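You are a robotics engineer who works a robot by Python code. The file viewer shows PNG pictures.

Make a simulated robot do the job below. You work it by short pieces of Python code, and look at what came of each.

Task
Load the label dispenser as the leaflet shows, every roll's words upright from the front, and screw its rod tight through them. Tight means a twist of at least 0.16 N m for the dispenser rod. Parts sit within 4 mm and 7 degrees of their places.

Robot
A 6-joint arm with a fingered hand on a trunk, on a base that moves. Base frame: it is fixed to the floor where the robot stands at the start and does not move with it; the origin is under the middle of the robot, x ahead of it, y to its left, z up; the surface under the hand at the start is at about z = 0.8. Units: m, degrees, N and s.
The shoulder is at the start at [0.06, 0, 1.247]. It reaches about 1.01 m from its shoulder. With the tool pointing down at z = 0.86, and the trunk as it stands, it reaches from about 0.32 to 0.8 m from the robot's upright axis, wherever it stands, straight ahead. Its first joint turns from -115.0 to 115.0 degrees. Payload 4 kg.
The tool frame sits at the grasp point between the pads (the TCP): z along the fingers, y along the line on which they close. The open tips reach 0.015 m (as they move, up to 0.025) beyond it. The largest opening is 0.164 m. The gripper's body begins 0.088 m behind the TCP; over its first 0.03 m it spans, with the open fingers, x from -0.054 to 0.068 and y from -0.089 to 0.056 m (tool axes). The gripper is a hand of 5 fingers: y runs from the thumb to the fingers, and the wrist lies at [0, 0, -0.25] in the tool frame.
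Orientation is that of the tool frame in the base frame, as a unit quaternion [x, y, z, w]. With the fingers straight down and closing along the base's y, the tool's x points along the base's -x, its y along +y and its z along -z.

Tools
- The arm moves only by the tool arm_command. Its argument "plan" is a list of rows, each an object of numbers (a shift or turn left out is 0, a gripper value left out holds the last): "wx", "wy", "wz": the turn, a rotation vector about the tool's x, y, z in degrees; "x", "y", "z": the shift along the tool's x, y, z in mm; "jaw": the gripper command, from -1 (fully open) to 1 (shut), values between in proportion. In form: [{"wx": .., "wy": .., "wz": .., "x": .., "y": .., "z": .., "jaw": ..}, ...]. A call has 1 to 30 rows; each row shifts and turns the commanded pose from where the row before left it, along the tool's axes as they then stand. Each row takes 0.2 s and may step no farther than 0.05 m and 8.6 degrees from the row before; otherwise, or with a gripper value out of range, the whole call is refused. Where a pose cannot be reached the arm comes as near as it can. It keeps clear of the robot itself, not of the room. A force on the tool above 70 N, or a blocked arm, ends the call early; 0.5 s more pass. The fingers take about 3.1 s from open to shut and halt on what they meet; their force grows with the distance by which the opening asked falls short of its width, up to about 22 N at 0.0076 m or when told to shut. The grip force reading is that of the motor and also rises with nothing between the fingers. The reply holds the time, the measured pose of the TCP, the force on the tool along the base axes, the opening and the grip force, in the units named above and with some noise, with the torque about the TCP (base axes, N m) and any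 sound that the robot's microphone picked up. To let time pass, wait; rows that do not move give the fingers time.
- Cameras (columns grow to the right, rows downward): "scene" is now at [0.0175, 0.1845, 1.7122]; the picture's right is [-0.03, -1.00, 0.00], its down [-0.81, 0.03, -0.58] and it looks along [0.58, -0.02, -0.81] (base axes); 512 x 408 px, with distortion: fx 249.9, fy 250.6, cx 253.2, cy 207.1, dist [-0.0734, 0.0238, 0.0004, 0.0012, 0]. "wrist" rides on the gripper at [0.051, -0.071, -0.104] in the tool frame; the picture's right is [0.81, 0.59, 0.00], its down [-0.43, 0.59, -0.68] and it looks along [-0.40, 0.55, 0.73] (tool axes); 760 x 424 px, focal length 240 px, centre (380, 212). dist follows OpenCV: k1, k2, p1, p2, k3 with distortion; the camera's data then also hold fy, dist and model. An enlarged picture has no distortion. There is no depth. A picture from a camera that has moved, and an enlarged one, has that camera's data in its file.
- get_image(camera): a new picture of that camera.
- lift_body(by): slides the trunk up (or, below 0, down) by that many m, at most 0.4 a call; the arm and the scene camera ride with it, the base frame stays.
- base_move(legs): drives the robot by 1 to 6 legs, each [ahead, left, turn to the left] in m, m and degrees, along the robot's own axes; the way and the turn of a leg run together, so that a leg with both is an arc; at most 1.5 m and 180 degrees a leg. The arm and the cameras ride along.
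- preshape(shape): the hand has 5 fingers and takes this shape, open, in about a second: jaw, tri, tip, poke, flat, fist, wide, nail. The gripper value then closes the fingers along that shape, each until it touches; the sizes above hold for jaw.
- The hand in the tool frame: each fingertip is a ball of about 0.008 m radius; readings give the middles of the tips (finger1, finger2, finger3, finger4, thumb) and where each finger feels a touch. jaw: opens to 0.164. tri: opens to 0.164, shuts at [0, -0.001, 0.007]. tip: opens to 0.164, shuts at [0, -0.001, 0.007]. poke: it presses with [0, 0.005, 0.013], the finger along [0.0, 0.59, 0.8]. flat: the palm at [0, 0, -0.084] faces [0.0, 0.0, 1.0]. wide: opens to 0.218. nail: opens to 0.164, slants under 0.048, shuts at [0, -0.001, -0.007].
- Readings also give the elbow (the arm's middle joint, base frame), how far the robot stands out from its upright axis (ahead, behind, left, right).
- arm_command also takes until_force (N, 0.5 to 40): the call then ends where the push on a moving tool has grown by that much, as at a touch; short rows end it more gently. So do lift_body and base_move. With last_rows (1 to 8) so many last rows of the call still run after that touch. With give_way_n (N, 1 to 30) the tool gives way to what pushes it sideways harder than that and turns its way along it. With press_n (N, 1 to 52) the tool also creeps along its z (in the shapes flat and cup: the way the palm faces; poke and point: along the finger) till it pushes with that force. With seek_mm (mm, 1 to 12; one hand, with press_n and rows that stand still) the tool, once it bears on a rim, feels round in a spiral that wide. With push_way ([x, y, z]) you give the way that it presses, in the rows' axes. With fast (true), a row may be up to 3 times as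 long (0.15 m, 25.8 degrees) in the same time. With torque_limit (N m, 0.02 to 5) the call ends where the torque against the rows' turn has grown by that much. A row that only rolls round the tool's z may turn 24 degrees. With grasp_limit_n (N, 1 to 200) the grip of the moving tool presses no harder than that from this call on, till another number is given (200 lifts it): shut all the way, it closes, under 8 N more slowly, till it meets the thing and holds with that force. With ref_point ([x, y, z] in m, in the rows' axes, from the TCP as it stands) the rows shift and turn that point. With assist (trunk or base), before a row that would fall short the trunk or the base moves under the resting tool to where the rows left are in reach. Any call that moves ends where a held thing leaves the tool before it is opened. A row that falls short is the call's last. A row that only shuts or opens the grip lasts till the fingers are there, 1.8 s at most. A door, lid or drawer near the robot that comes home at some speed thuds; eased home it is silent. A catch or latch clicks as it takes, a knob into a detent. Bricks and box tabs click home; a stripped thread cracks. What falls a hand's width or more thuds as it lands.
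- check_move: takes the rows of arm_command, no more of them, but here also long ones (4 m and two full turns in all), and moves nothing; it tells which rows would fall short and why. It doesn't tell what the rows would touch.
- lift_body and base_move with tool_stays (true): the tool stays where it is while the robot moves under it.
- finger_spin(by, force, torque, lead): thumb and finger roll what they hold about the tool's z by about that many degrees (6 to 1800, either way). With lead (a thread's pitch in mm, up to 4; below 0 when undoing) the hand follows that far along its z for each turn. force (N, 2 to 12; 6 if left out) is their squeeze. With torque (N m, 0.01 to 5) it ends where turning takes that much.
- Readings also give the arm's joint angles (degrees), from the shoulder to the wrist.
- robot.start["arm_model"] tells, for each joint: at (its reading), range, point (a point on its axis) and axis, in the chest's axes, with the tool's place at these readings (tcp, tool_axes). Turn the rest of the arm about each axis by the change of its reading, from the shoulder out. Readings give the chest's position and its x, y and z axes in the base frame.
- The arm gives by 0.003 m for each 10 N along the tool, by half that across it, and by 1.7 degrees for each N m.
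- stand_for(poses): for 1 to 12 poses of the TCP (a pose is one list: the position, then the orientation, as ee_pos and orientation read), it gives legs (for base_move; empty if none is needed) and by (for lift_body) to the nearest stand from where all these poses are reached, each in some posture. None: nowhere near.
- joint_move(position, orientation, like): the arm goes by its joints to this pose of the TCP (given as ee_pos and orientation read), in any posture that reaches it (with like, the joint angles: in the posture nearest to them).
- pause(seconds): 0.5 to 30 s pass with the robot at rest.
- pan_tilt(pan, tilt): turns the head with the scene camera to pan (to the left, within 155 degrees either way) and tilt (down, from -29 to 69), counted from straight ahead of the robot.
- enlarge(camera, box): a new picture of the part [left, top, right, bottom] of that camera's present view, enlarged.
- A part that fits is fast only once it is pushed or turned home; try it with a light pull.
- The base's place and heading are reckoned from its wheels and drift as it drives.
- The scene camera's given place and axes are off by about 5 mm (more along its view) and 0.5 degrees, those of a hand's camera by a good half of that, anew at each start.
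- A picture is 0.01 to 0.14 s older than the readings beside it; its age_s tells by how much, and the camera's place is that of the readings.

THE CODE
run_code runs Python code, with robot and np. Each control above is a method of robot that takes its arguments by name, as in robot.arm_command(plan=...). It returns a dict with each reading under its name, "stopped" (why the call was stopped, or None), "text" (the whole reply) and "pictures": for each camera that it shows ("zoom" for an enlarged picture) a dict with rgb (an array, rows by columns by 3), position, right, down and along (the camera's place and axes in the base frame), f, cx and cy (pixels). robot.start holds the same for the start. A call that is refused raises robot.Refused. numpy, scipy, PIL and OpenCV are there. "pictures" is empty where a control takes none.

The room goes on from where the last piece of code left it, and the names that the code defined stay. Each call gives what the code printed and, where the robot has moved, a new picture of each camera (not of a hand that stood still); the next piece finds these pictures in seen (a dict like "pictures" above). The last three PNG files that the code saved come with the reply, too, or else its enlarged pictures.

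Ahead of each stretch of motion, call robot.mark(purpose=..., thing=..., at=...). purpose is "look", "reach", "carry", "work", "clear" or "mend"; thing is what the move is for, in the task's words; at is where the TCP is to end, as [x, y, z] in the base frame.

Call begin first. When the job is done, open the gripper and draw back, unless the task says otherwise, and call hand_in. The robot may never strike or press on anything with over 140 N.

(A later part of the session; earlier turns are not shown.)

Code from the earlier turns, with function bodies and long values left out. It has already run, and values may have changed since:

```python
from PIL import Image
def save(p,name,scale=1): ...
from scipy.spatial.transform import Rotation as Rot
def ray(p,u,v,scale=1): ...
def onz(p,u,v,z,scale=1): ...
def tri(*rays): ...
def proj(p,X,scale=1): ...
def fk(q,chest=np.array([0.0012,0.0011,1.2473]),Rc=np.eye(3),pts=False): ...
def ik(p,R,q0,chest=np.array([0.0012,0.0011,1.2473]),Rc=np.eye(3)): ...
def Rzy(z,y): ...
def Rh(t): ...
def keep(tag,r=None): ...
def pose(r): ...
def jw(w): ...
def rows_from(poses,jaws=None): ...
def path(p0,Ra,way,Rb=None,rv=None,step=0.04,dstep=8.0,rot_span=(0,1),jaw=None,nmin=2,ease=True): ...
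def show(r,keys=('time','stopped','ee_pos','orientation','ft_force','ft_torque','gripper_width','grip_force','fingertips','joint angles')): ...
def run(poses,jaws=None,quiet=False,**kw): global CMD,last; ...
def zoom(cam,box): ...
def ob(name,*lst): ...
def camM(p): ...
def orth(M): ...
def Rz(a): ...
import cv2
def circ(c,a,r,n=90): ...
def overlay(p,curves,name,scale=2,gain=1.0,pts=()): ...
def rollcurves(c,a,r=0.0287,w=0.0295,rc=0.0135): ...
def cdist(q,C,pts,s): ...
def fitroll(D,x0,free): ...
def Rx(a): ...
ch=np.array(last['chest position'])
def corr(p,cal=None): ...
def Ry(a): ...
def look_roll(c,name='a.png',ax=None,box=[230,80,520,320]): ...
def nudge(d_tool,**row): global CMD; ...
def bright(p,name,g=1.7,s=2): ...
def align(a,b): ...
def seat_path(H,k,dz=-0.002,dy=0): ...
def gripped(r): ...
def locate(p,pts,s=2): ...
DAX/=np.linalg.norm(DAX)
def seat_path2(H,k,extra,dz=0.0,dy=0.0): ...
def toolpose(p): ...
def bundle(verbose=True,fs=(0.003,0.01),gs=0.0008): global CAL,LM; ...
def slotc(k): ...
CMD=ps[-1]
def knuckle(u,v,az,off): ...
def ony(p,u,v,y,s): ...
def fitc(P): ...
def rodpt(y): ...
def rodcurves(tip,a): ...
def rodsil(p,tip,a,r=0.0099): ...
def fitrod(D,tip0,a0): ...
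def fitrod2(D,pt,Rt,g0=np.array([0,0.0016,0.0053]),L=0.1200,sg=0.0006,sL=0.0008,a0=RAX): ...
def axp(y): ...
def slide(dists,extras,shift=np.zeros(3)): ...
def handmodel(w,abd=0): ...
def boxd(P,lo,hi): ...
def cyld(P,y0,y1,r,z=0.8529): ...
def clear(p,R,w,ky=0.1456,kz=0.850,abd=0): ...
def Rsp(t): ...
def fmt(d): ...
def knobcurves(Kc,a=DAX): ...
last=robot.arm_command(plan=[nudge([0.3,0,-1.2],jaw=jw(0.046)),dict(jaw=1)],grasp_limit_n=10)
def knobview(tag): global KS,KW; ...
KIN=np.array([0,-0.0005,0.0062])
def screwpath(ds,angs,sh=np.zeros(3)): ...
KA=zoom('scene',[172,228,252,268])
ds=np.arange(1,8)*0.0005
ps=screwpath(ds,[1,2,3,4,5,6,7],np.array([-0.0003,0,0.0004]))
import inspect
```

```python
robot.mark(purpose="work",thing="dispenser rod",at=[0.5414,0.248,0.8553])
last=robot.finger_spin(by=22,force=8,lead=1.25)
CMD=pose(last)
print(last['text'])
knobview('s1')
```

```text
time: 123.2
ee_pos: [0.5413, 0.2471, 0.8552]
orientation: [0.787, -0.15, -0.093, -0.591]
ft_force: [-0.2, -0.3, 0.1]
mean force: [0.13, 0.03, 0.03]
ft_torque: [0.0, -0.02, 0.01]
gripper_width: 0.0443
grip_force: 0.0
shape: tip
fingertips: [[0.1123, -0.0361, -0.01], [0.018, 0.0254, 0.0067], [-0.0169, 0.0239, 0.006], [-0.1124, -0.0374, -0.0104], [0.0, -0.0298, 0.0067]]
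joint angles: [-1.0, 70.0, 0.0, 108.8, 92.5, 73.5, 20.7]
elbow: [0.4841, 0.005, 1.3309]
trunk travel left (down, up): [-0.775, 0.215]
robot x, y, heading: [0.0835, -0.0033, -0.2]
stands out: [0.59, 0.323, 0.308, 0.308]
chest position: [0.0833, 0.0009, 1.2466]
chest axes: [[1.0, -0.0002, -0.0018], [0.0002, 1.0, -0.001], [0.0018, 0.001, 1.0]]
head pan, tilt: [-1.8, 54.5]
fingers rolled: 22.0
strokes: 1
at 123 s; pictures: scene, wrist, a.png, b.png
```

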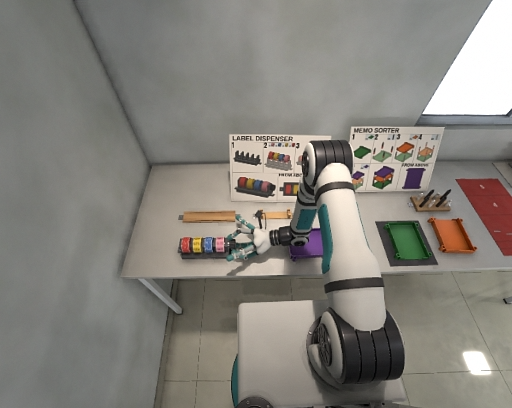

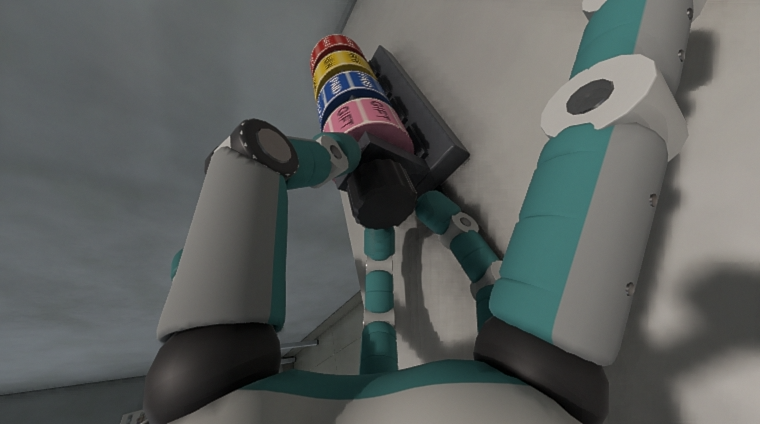

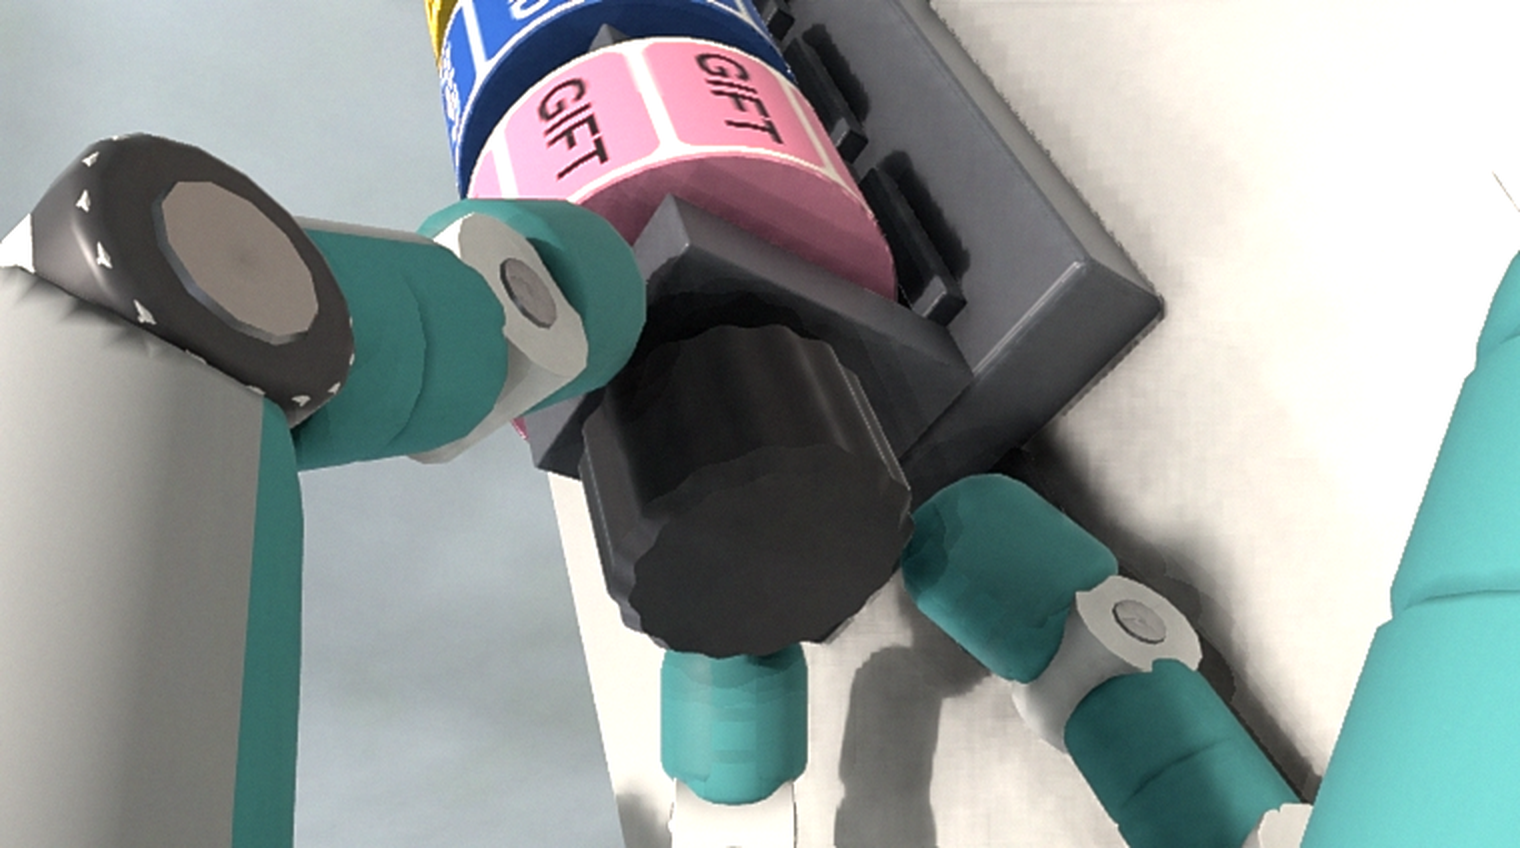

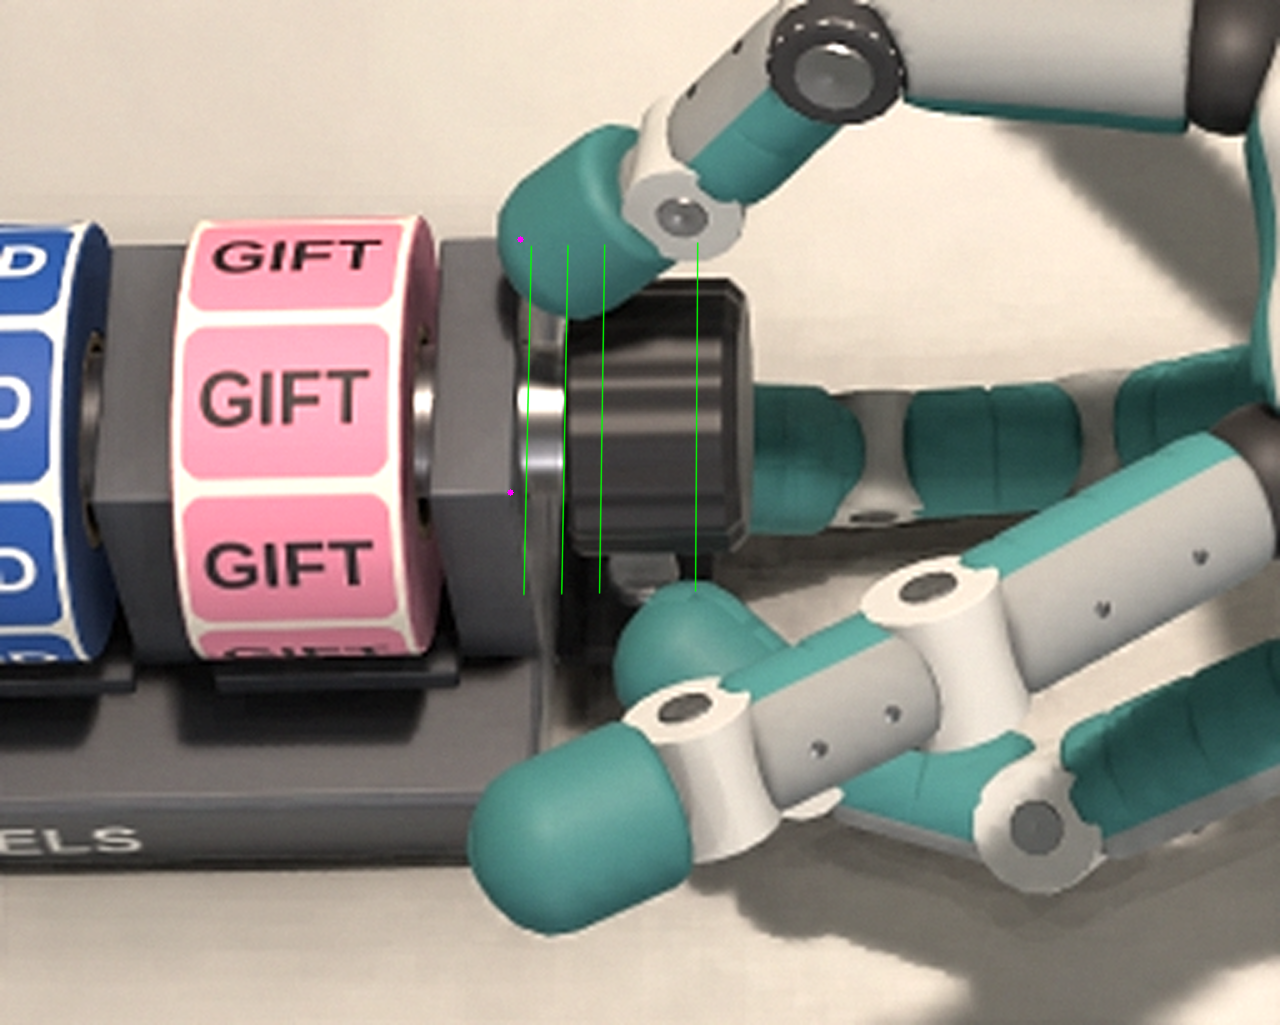

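```python
import time,datetime
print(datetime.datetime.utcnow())
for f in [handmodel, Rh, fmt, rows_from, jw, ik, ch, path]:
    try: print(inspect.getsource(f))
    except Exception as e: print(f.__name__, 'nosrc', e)
print(KIN)
def gp(slope,roll,cone,yk):
    R=Rot.from_rotvec(DAX*np.radians(cone)).as_matrix()@Rsp(slope)@Rz(roll)
    return axp(yk)-R@KIN,R
for sl in (14,15,17,20):
  for roll in (0,15,25,36,42):
    p,R=gp(sl,roll,0,0.2540)
    print(sl,roll,'grip',fmt(clear(p,R,0.034,ky=0.2426,kz=0.8526)),'| open',fmt(clear(p,R,0.044,ky=0.2426,kz=0.8526)))
```

```text
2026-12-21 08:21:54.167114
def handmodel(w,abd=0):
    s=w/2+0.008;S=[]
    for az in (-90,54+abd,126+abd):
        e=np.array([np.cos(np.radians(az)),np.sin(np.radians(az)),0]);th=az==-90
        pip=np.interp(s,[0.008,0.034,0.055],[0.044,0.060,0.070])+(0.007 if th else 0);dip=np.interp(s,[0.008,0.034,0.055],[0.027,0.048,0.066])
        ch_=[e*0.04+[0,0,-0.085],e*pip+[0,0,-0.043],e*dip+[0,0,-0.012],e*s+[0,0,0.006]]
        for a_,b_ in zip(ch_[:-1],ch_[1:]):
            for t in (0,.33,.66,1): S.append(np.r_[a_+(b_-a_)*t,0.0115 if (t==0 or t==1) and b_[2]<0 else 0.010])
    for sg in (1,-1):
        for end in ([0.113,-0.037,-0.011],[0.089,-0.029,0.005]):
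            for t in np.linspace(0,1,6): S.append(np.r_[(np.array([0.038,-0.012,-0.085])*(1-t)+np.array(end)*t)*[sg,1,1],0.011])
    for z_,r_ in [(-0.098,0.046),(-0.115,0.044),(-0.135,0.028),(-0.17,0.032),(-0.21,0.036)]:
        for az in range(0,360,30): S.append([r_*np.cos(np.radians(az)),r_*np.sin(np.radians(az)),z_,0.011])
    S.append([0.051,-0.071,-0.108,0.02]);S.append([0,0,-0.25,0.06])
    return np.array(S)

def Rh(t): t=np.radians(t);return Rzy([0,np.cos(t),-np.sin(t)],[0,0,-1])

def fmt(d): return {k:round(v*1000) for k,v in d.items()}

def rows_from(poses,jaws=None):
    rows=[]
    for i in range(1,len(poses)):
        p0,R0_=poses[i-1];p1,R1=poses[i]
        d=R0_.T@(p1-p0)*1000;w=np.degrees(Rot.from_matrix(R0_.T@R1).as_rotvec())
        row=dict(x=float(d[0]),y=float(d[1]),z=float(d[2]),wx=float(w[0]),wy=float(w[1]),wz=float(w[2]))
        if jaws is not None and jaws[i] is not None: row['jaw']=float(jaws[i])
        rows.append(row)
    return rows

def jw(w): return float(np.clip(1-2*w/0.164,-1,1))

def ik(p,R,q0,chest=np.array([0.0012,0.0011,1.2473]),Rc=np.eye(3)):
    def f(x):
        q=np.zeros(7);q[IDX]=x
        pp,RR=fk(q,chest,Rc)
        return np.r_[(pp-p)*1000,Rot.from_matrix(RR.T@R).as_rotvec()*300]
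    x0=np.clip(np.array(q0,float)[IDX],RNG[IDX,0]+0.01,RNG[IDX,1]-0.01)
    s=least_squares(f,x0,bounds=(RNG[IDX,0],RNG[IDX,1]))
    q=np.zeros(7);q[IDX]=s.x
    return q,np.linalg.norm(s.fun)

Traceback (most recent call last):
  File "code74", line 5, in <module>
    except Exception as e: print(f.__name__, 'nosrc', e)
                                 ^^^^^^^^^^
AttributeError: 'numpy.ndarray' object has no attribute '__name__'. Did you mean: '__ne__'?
at 123 s; pictures: none, as the robot has not moved
```

```python
print(KIN)
def gp(slope,roll,cone,yk):
    R=Rot.from_rotvec(DAX*np.radians(cone)).as_matrix()@Rsp(slope)@Rz(roll)
    return axp(yk)-R@KIN,R
for sl in (14,15,17,20):
  for roll in (0,15,25,36,42):
    p,R=gp(sl,roll,0,0.2540)
    print(sl,roll,'grip',fmt(clear(p,R,0.034,ky=0.2426,kz=0.8526)),'| open',fmt(clear(p,R,0.044,ky=0.2426,kz=0.8526)))
p,R=pose(last)
print(np.degrees(Rot.from_matrix(Rsp(17).T@R).as_rotvec()), p+R@KIN, axp(0.254))
```

```text
[ 0.     -0.0005  0.0062]
14 0 grip {'table': 10, 'purple': 29, 'walls': 3, 'base': 12, 'rolls': 12, 'knob': -4, 'rod': 4} | open {'table': 7, 'purple': 29, 'walls': 6, 'base': 11, 'rolls': 11, 'knob': 1, 'rod': 9}
14 15 grip {'table': 3, 'purple': 29, 'walls': 3, 'base': 12, 'rolls': 13, 'knob': -4, 'rod': 4} | open {'table': 0, 'purple': 29, 'walls': 5, 'base': 12, 'rolls': 11, 'knob': 1, 'rod': 9}
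14 25 grip {'table': 0, 'purple': 29, 'walls': 3, 'base': 12, 'rolls': 13, 'knob': -4, 'rod': 4} | open {'table': -2, 'purple': 29, 'walls': 4, 'base': 12, 'rolls': 12, 'knob': 1, 'rod': 9}
14 36 grip {'table': 0, 'purple': 29, 'walls': 3, 'base': 12, 'rolls': 14, 'knob': -4, 'rod': 4} | open {'table': -3, 'purple': 29, 'walls': 3, 'base': 12, 'rolls': 13, 'knob': 1, 'rod': 9}
14 42 grip {'table': -1, 'purple': 29, 'walls': 3, 'base': 12, 'rolls': 14, 'knob': -4, 'rod': 4} | open {'table': -3, 'purple': 29, 'walls': 3, 'base': 12, 'rolls': 13, 'knob': 1, 'rod': 9}
15 0 grip {'table': 11, 'purple': 33, 'walls': 3, 'base': 13, 'rolls': 12, 'knob': -4, 'rod': 4} | open {'table': 8, 'purple': 33, 'walls': 5, 'base': 12, 'rolls': 11, 'knob': 1, 'rod': 9}
15 15 grip {'table': 4, 'purple': 33, 'walls': 3, 'base': 12, 'rolls': 12, 'knob': -4, 'rod': 4} | open {'table': 1, 'purple': 33, 'walls': 5, 'base': 12, 'rolls': 11, 'knob': 1, 'rod': 9}
15 25 grip {'table': 2, 'purple': 33, 'walls': 2, 'base': 12, 'rolls': 13, 'knob': -4, 'rod': 4} | open {'table': -1, 'purple': 33, 'walls': 4, 'base': 12, 'rolls': 12, 'knob': 1, 'rod': 9}
15 36 grip {'table': 1, 'purple': 33, 'walls': 2, 'base': 12, 'rolls': 13, 'knob': -4, 'rod': 4} | open {'table': -2, 'purple': 33, 'walls': 3, 'base': 12, 'rolls': 12, 'knob': 1, 'rod': 9}
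15 42 grip {'table': -1, 'purple': 33, 'walls': 2, 'base': 12, 'rolls': 14, 'knob': -4, 'rod': 4} | open {'table': -2, 'purple': 33, 'walls': 3, 'base': 12, 'rolls': 13, 'knob': 1, 'rod': 9}
17 0 grip {'table': 13, 'purple': 42, 'walls': 2, 'base': 13, 'rolls': 11, 'knob': -4, 'rod': 4} | open {'table': 10, 'purple': 42, 'walls': 5, 'base': 13, 'rolls': 10, 'knob': 1, 'rod': 9}
17 15 grip {'table': 6, 'purple': 42, 'walls': 2, 'base': 13, 'rolls': 11, 'knob': -4, 'rod': 4} | open {'table': 3, 'purple': 42, 'walls': 4, 'base': 13, 'rolls': 10, 'knob': 1, 'rod': 9}
17 25 grip {'table': 4, 'purple': 42, 'walls': 2, 'base': 13, 'rolls': 12, 'knob': -4, 'rod': 4} | open {'table': 1, 'purple': 42, 'walls': 3, 'base': 13, 'rolls': 11, 'knob': 1, 'rod': 9}
17 36 grip {'table': 3, 'purple': 42, 'walls': 2, 'base': 13, 'rolls': 13, 'knob': -4, 'rod': 4} | open {'table': 0, 'purple': 42, 'walls': 2, 'base': 13, 'rolls': 12, 'knob': 1, 'rod': 9}
17 42 grip {'table': 0, 'purple': 42, 'walls': 2, 'base': 13, 'rolls': 13, 'knob': -4, 'rod': 4} | open {'table': 0, 'purple': 42, 'walls': 2, 'base': 13, 'rolls': 12, 'knob': 1, 'rod': 9}
20 0 grip {'table': 16, 'purple': 55, 'walls': 1, 'base': 14, 'rolls': 10, 'knob': -5, 'rod': 3} | open {'table': 13, 'purple': 55, 'walls': 3, 'base': 14, 'rolls': 8, 'knob': 0, 'rod': 8}
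20 15 grip {'table': 9, 'purple': 55, 'walls': 1, 'base': 14, 'rolls': 10, 'knob': -5, 'rod': 3} | open {'table': 7, 'purple': 55, 'walls': 3, 'base': 15, 'rolls': 9, 'knob': 0, 'rod': 8}
20 25 grip {'table': 7, 'purple': 55, 'walls': 1, 'base': 14, 'rolls': 11, 'knob': -4, 'rod': 4} | open {'table': 4, 'purple': 55, 'walls': 2, 'base': 15, 'rolls': 9, 'knob': 0, 'rod': 8}
20 36 grip {'table': 6, 'purple': 55, 'walls': 1, 'base': 14, 'rolls': 12, 'knob': -4, 'rod': 4} | open {'table': 3, 'purple': 55, 'walls': 1, 'base': 15, 'rolls': 10, 'knob': 0, 'rod': 8}
20 42 grip {'table': 2, 'purple': 55, 'walls': 1, 'base': 14, 'rolls': 12, 'knob': -4, 'rod': 4} | open {'table': 2, 'purple': 55, 'walls': 1, 'base': 15, 'rolls': 11, 'knob': 0, 'rod': 8}
[ 0.6361  0.718  19.9777] [0.5417 0.2532 0.8539] [0.5423 0.254  0.8529]
at 123 s; pictures: none, as the robot has not moved
```

```python
Z=zoom('scene',[196,196,306,276]);Z['g']='Sz1'
def chain(p,R,w):
    S=handmodel(w);return p+S[:,:3]@R.T
p,R=pose(last)
P=chain(p,R,0.044)
cur=[P[0:12],P[12:24],P[24:36],P[36:42],P[48:54]]
# footprints on the table of far spare finger at +36 roll
p2,R2=gp(17,36,0,0.2566);P2=chain(p2,R2,0.044)
for sl_ in (slice(36,42),slice(42,48),slice(48,54),slice(54,60)):
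    print(np.round(P2[sl_][[0,3,5]],3).tolist())
    Q=P2[sl_].copy();Q[:,2]=0.81;cur.append(Q)
overlay(Z,cur,'b.png',scale=2.5,gain=1.2)
print(Z['rgb'].shape)
```

```text
[[0.578, 0.165, 0.867], [0.624, 0.202, 0.84], [0.655, 0.227, 0.823]]
[[0.578, 0.165, 0.867], [0.61, 0.213, 0.842], [0.631, 0.245, 0.825]]
[[0.517, 0.179, 0.91], [0.49, 0.233, 0.934], [0.473, 0.269, 0.95]]
[[0.517, 0.179, 0.91], [0.499, 0.239, 0.919], [0.487, 0.278, 0.925]]
(410, 512, 3)
at 123 s; pictures: b.png
```

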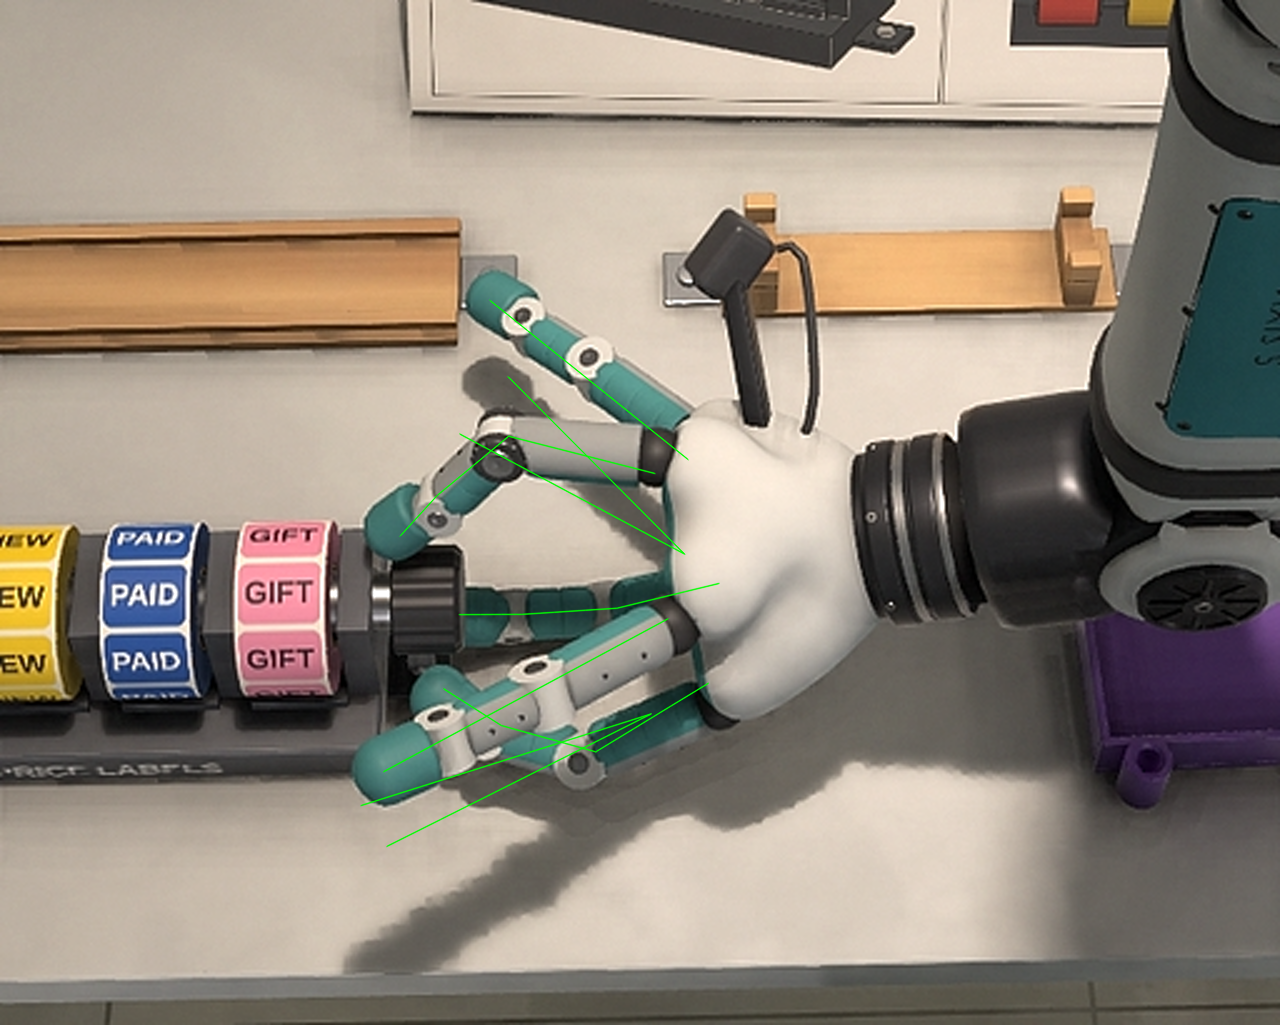

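```python
def rollnow():
    p,R=pose(last);return np.degrees(Rot.from_matrix(Rsp(17).T@R).as_rotvec())[2]
def strokeposes(P0,droll,dw,n):
    p0,R0=P0;return [(p0+np.asarray(dw)*(i+1)/n,R0@Rz(droll*(i+1)/n)) for i in range(n)]
robot.mark(purpose="work",thing="dispenser rod",at=[0.541,0.248,0.8553])
ROLL=20.0
ps=[CMD]+strokeposes(CMD,-52,[-0.0002,0,0],3)
try:
    run(ps,[None,jw(0.043),None,None],until_force=5)
    ROLL=-32.0
except robot.Refused as e:
    print('refused',e)
if not last['stopped'] and ROLL<0:
    ps=[CMD,CMD]+strokeposes(CMD,64,DAX*0.001,3)
    run(ps,[None,jw(0.031),None,None,None],grasp_limit_n=8,torque_limit=0.15)
    print(rollnow())
    knobview('s2')
```

```text
time: 124.3
ee_pos: [0.5414, 0.2475, 0.8549]
orientation: [0.773, 0.21, 0.175, -0.572]
ft_force: [0.2, 0.0, 0.0]
ft_torque: [-0.02, -0.02, 0.0]
gripper_width: 0.0434
grip_force: 0.1
fingertips: [[0.1134, -0.037, -0.0107], [0.0174, 0.0244, 0.0072], [-0.0169, 0.0239, 0.006], [-0.1124, -0.0374, -0.0104], [0.0, -0.0298, 0.0067]]
joint angles: [-1.0, 70.2, 0.0, 108.6, 92.4, 73.5, -31.1]
joints allow a turn about the tool's z of: [200.0, -140.0]
time: 126.0
ee_pos: [0.5412, 0.2489, 0.8541]
orientation: [0.768, -0.229, -0.158, -0.577]
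ft_force: [1.5, 0.1, 0.8]
ft_torque: [0.03, -0.04, 0.03]
gripper_width: 0.0372
grip_force: 8.0
fingertips: [[0.0944, -0.0302, 0.0036], [0.016, 0.0203, 0.007], [-0.0148, 0.0186, 0.0052], [-0.0927, -0.0306, 0.0026], [-0.0006, -0.0242, 0.0054]]
touch: [-, [0.0122, 0.0163, 0.0049], [-0.0106, 0.0152, 0.005], -, [-0.0007, -0.0181, 0.007]]
joint angles: [-1.1, 70.3, 0.0, 108.4, 92.1, 73.6, 33.1]
joints allow a turn about the tool's z of: [140.0, -200.0]
32.00050579617198
at 127 s; pictures: scene, wrist, a.png, b.png
```

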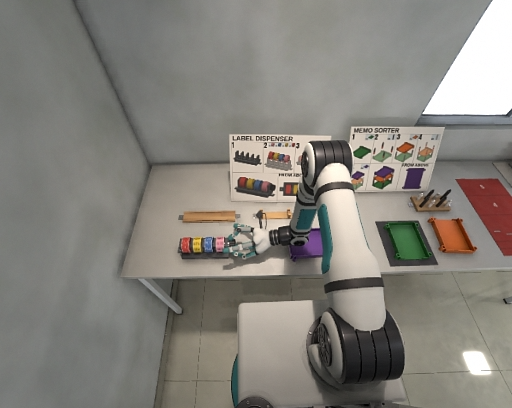

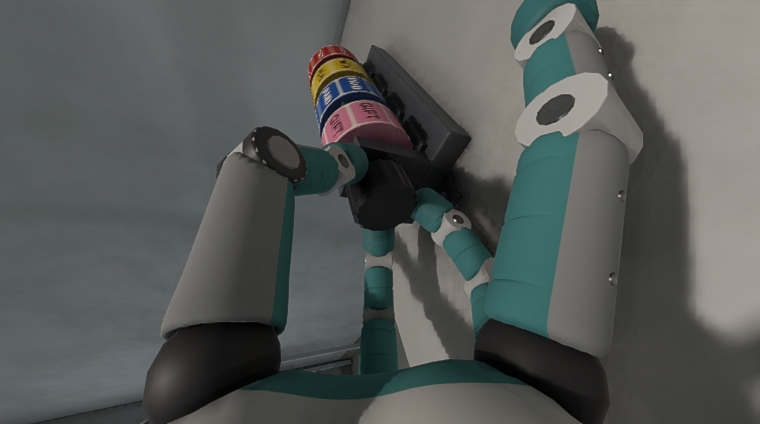

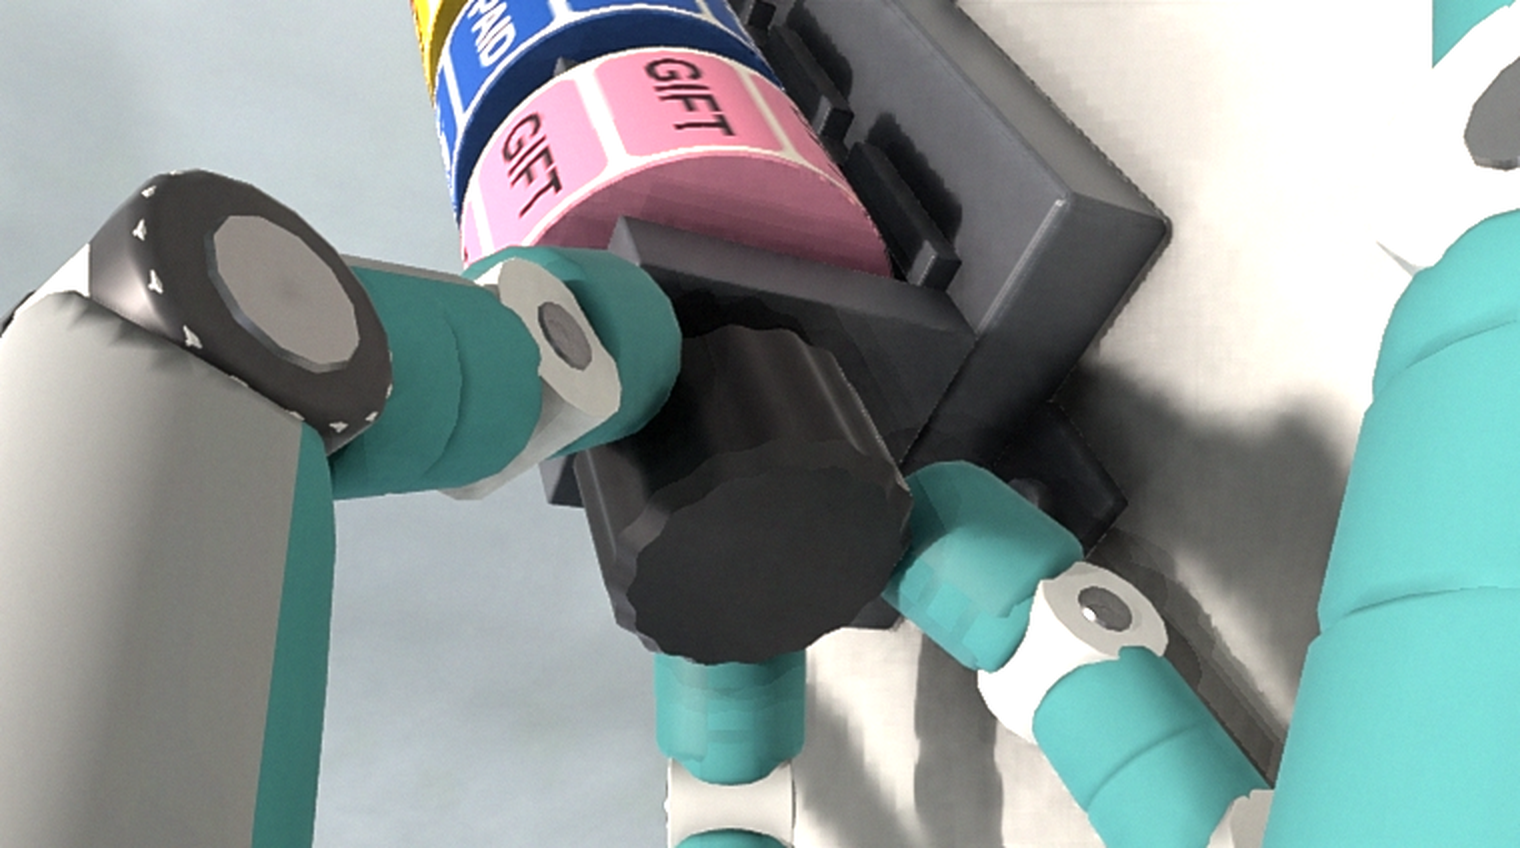

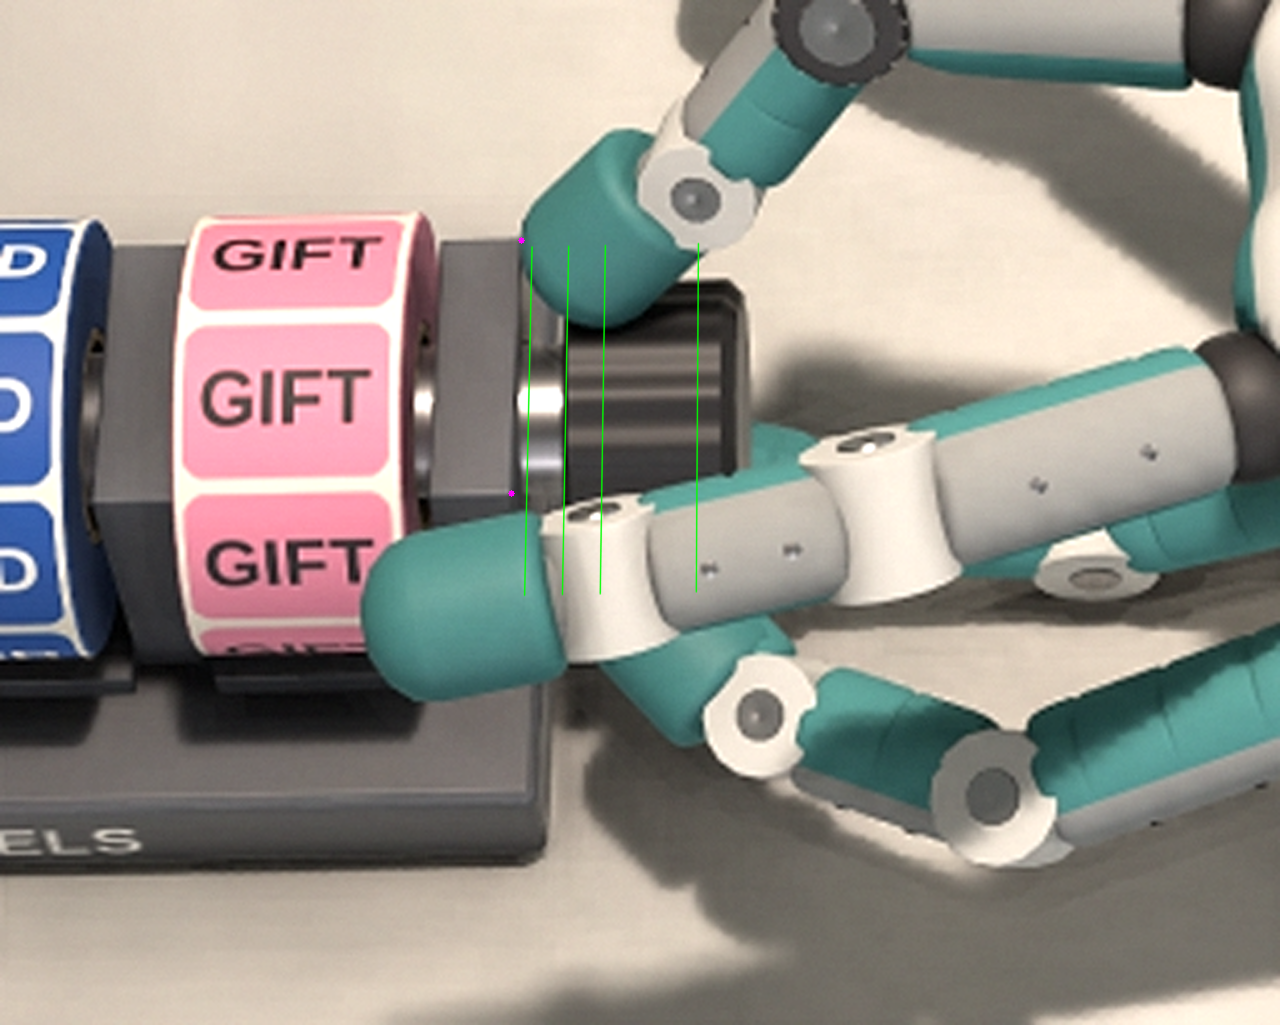

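```python
SV={}
def sv(tag):
    z=zoom('scene',[186,232,250,266]);SV[tag]=z;return z
sv('a')
ps=[CMD,CMD]+strokeposes(CMD,-64,DAX*-0.0005+[0.0002,0,0.0006],3);ps.append(ps[-1])
run(ps,[None,jw(0.043),None,None,None,jw(0.030)],grasp_limit_n=9)
sv('b')
ps=[CMD]+strokeposes(CMD,64,DAX*0.001,3)
run(ps,None,torque_limit=0.15)
sv('c');print(rollnow())
im=np.vstack([cv2.resize(SV[k]['rgb'][60:350],None,fx=2,fy=2,interpolation=cv2.INTER_CUBIC) for k in 'abc'])
Image.fromarray(np.clip(im*1.3,0,255).astype(np.uint8)).save('b.png')
```

```text
time: 133.4
ee_pos: [0.5421, 0.2477, 0.8545]
orientation: [0.773, 0.212, 0.174, -0.572]
ft_force: [1.3, 0.8, 0.1]
ft_torque: [-0.01, -0.01, -0.01]
gripper_width: 0.0375
grip_force: 9.1
fingertips: [[0.1024, -0.033, -0.0024], [0.0149, 0.0202, 0.0062], [-0.0148, 0.0203, 0.0061], [-0.1022, -0.0328, -0.0021], [0.0007, -0.0228, 0.0056]]
touch: [-, [0.0113, 0.0162, 0.0066], [-0.0118, 0.0169, 0.0037], -, [0.0001, -0.0167, 0.0065]]
joint angles: [-1.1, 70.0, 0.0, 108.7, 92.2, 73.4, -30.9]
joints allow a turn about the tool's z of: [200.0, -140.0]
time: 134.5
ee_pos: [0.5422, 0.2482, 0.8542]
orientation: [0.767, -0.23, -0.155, -0.578]
ft_force: [2.1, 0.6, -0.5]
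ft_torque: [0.08, -0.05, 0.03]
gripper_width: 0.0363
grip_force: 9.0
fingertips: [[0.0887, -0.0298, 0.0048], [0.0162, 0.0198, 0.0065], [-0.0144, 0.0195, 0.005], [-0.0891, -0.0286, 0.0056], [0.0007, -0.0228, 0.0056]]
touch: [-, [0.0127, 0.0151, 0.0051], [-0.01, 0.0152, 0.005], -, [0.0002, -0.0177, 0.0067]]
joint angles: [-1.2, 70.1, 0.0, 108.6, 92.5, 73.5, 32.9]
joints allow a turn about the tool's z of: [140.0, -200.0]
31.899351881218745
at 135 s; pictures: scene, wrist, b.png
```

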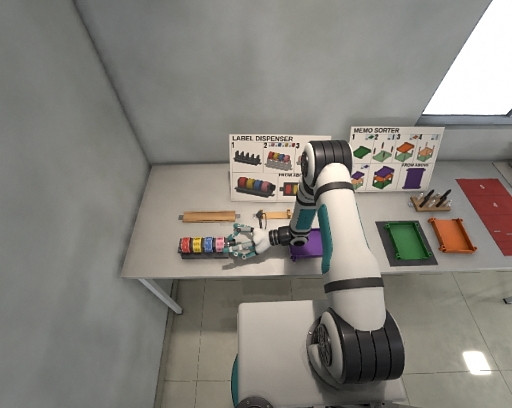

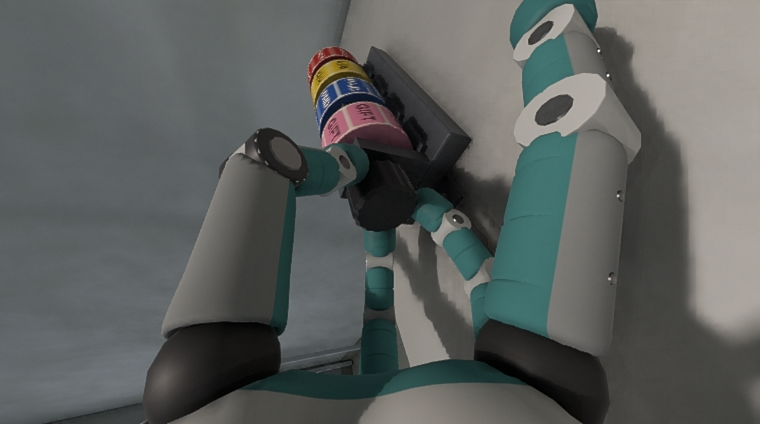

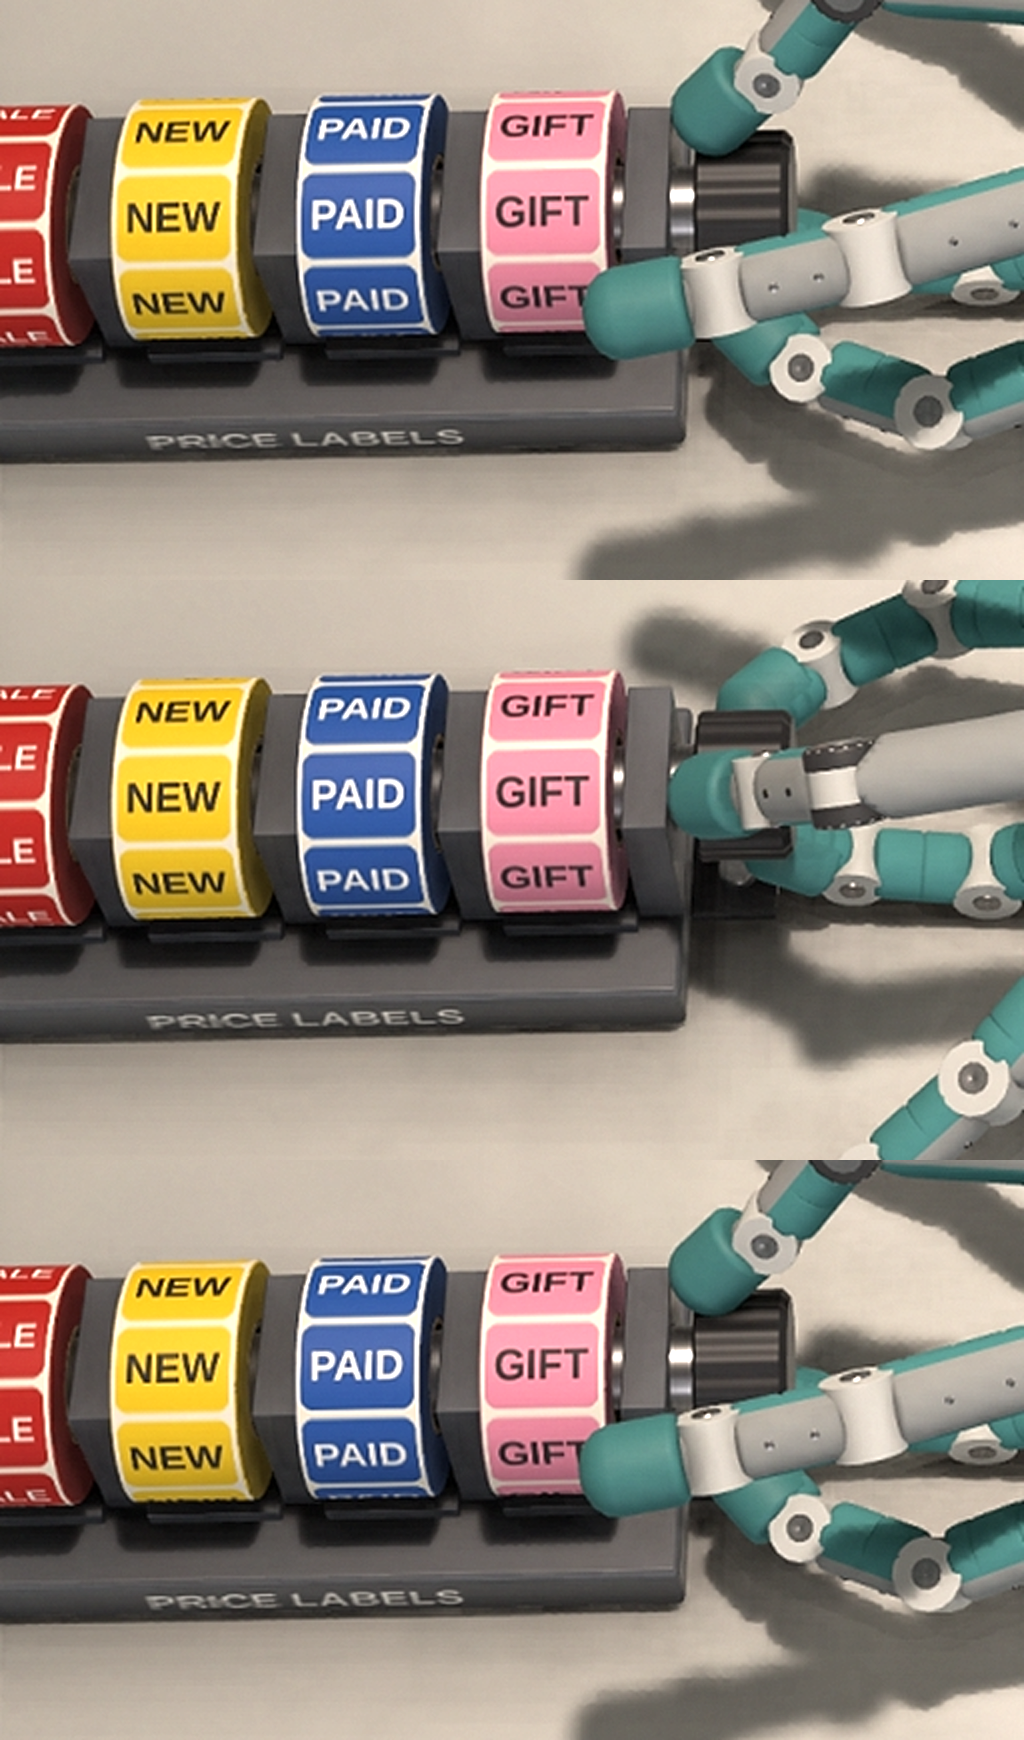

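```python
ROLL=32.0
def strokes(n,adv=0.0,A=35.0,push=0.0006,lim=9,tq=0.15,wo=0.043,wc=0.030,dz=0.0):
    global ROLL
    ps=[CMD];js=[None];r=ROLL
    for k in range(n):
        ps.append(ps[-1]);js.append(jw(wo))
        ps+=strokeposes(ps[-1],-A-r,DAX*(adv-push)+[0,0,dz if k==0 else 0],3);js+=[None]*3
        ps.append(ps[-1]);js.append(jw(wc))
        ps+=strokeposes(ps[-1],2*A,DAX*push,3);js+=[None]*3
        r=A
    run(ps,js,grasp_limit_n=lim,torque_limit=tq)
    ROLL=A if not last['stopped'] else rollnow()
    return not last['stopped']
robot.mark(purpose="work",thing="dispenser rod",at=[0.542,0.2482,0.8545])
ok=strokes(3,dz=0.0003)
if ok: ok=strokes(3)
sv('d');print(rollnow())
knobview('s3')
im=np.vstack([cv2.resize(SV[k]['rgb'][90:260],None,fx=3,fy=3,interpolation=cv2.INTER_CUBIC) for k in 'cd'])
Image.fromarray(np.clip(im*1.3,0,255).astype(np.uint8)).save('c.png')
```

```text
time: 145.4
ee_pos: [0.5415, 0.2488, 0.857]
orientation: [0.761, -0.252, -0.171, -0.573]
ft_force: [2.4, 0.6, 0.3]
ft_torque: [0.07, -0.02, 0.02]
gripper_width: 0.0358
grip_force: 9.2
fingertips: [[0.0887, -0.0298, 0.0048], [0.0158, 0.0209, 0.0073], [-0.0141, 0.0197, 0.0058], [-0.0911, -0.0302, 0.0045], [0.0007, -0.0228, 0.0056]]
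touch: [-, [0.0136, 0.0163, 0.0058], [-0.0103, 0.0153, 0.0059], -, [0.0, -0.0161, 0.006]]
joint angles: [-1.2, 69.9, 0.0, 108.9, 92.6, 73.5, 35.9]
joints allow a turn about the tool's z of: [130.0, -200.0]
time: 155.8
ee_pos: [0.5426, 0.2485, 0.8555]
orientation: [0.76, -0.25, -0.174, -0.574]
ft_force: [3.3, -0.1, -0.4]
ft_torque: [0.07, -0.06, 0.03]
gripper_width: 0.036
grip_force: 8.9
fingertips: [[0.0952, -0.0307, 0.0033], [0.0173, 0.02, 0.0071], [-0.0141, 0.0198, 0.005], [-0.0917, -0.0307, 0.0038], [0.0007, -0.0228, 0.0056]]
touch: [-, [0.0138, 0.016, 0.0054], [-0.0104, 0.0151, 0.0048], -, [-0.0003, -0.0168, 0.0057]]
joint angles: [-1.1, 70.1, 0.0, 108.5, 92.1, 73.6, 36.4]
joints allow a turn about the tool's z of: [130.0, -200.0]
35.17053625913514
at 157 s; pictures: scene, wrist, a.png, b.png, c.png
```

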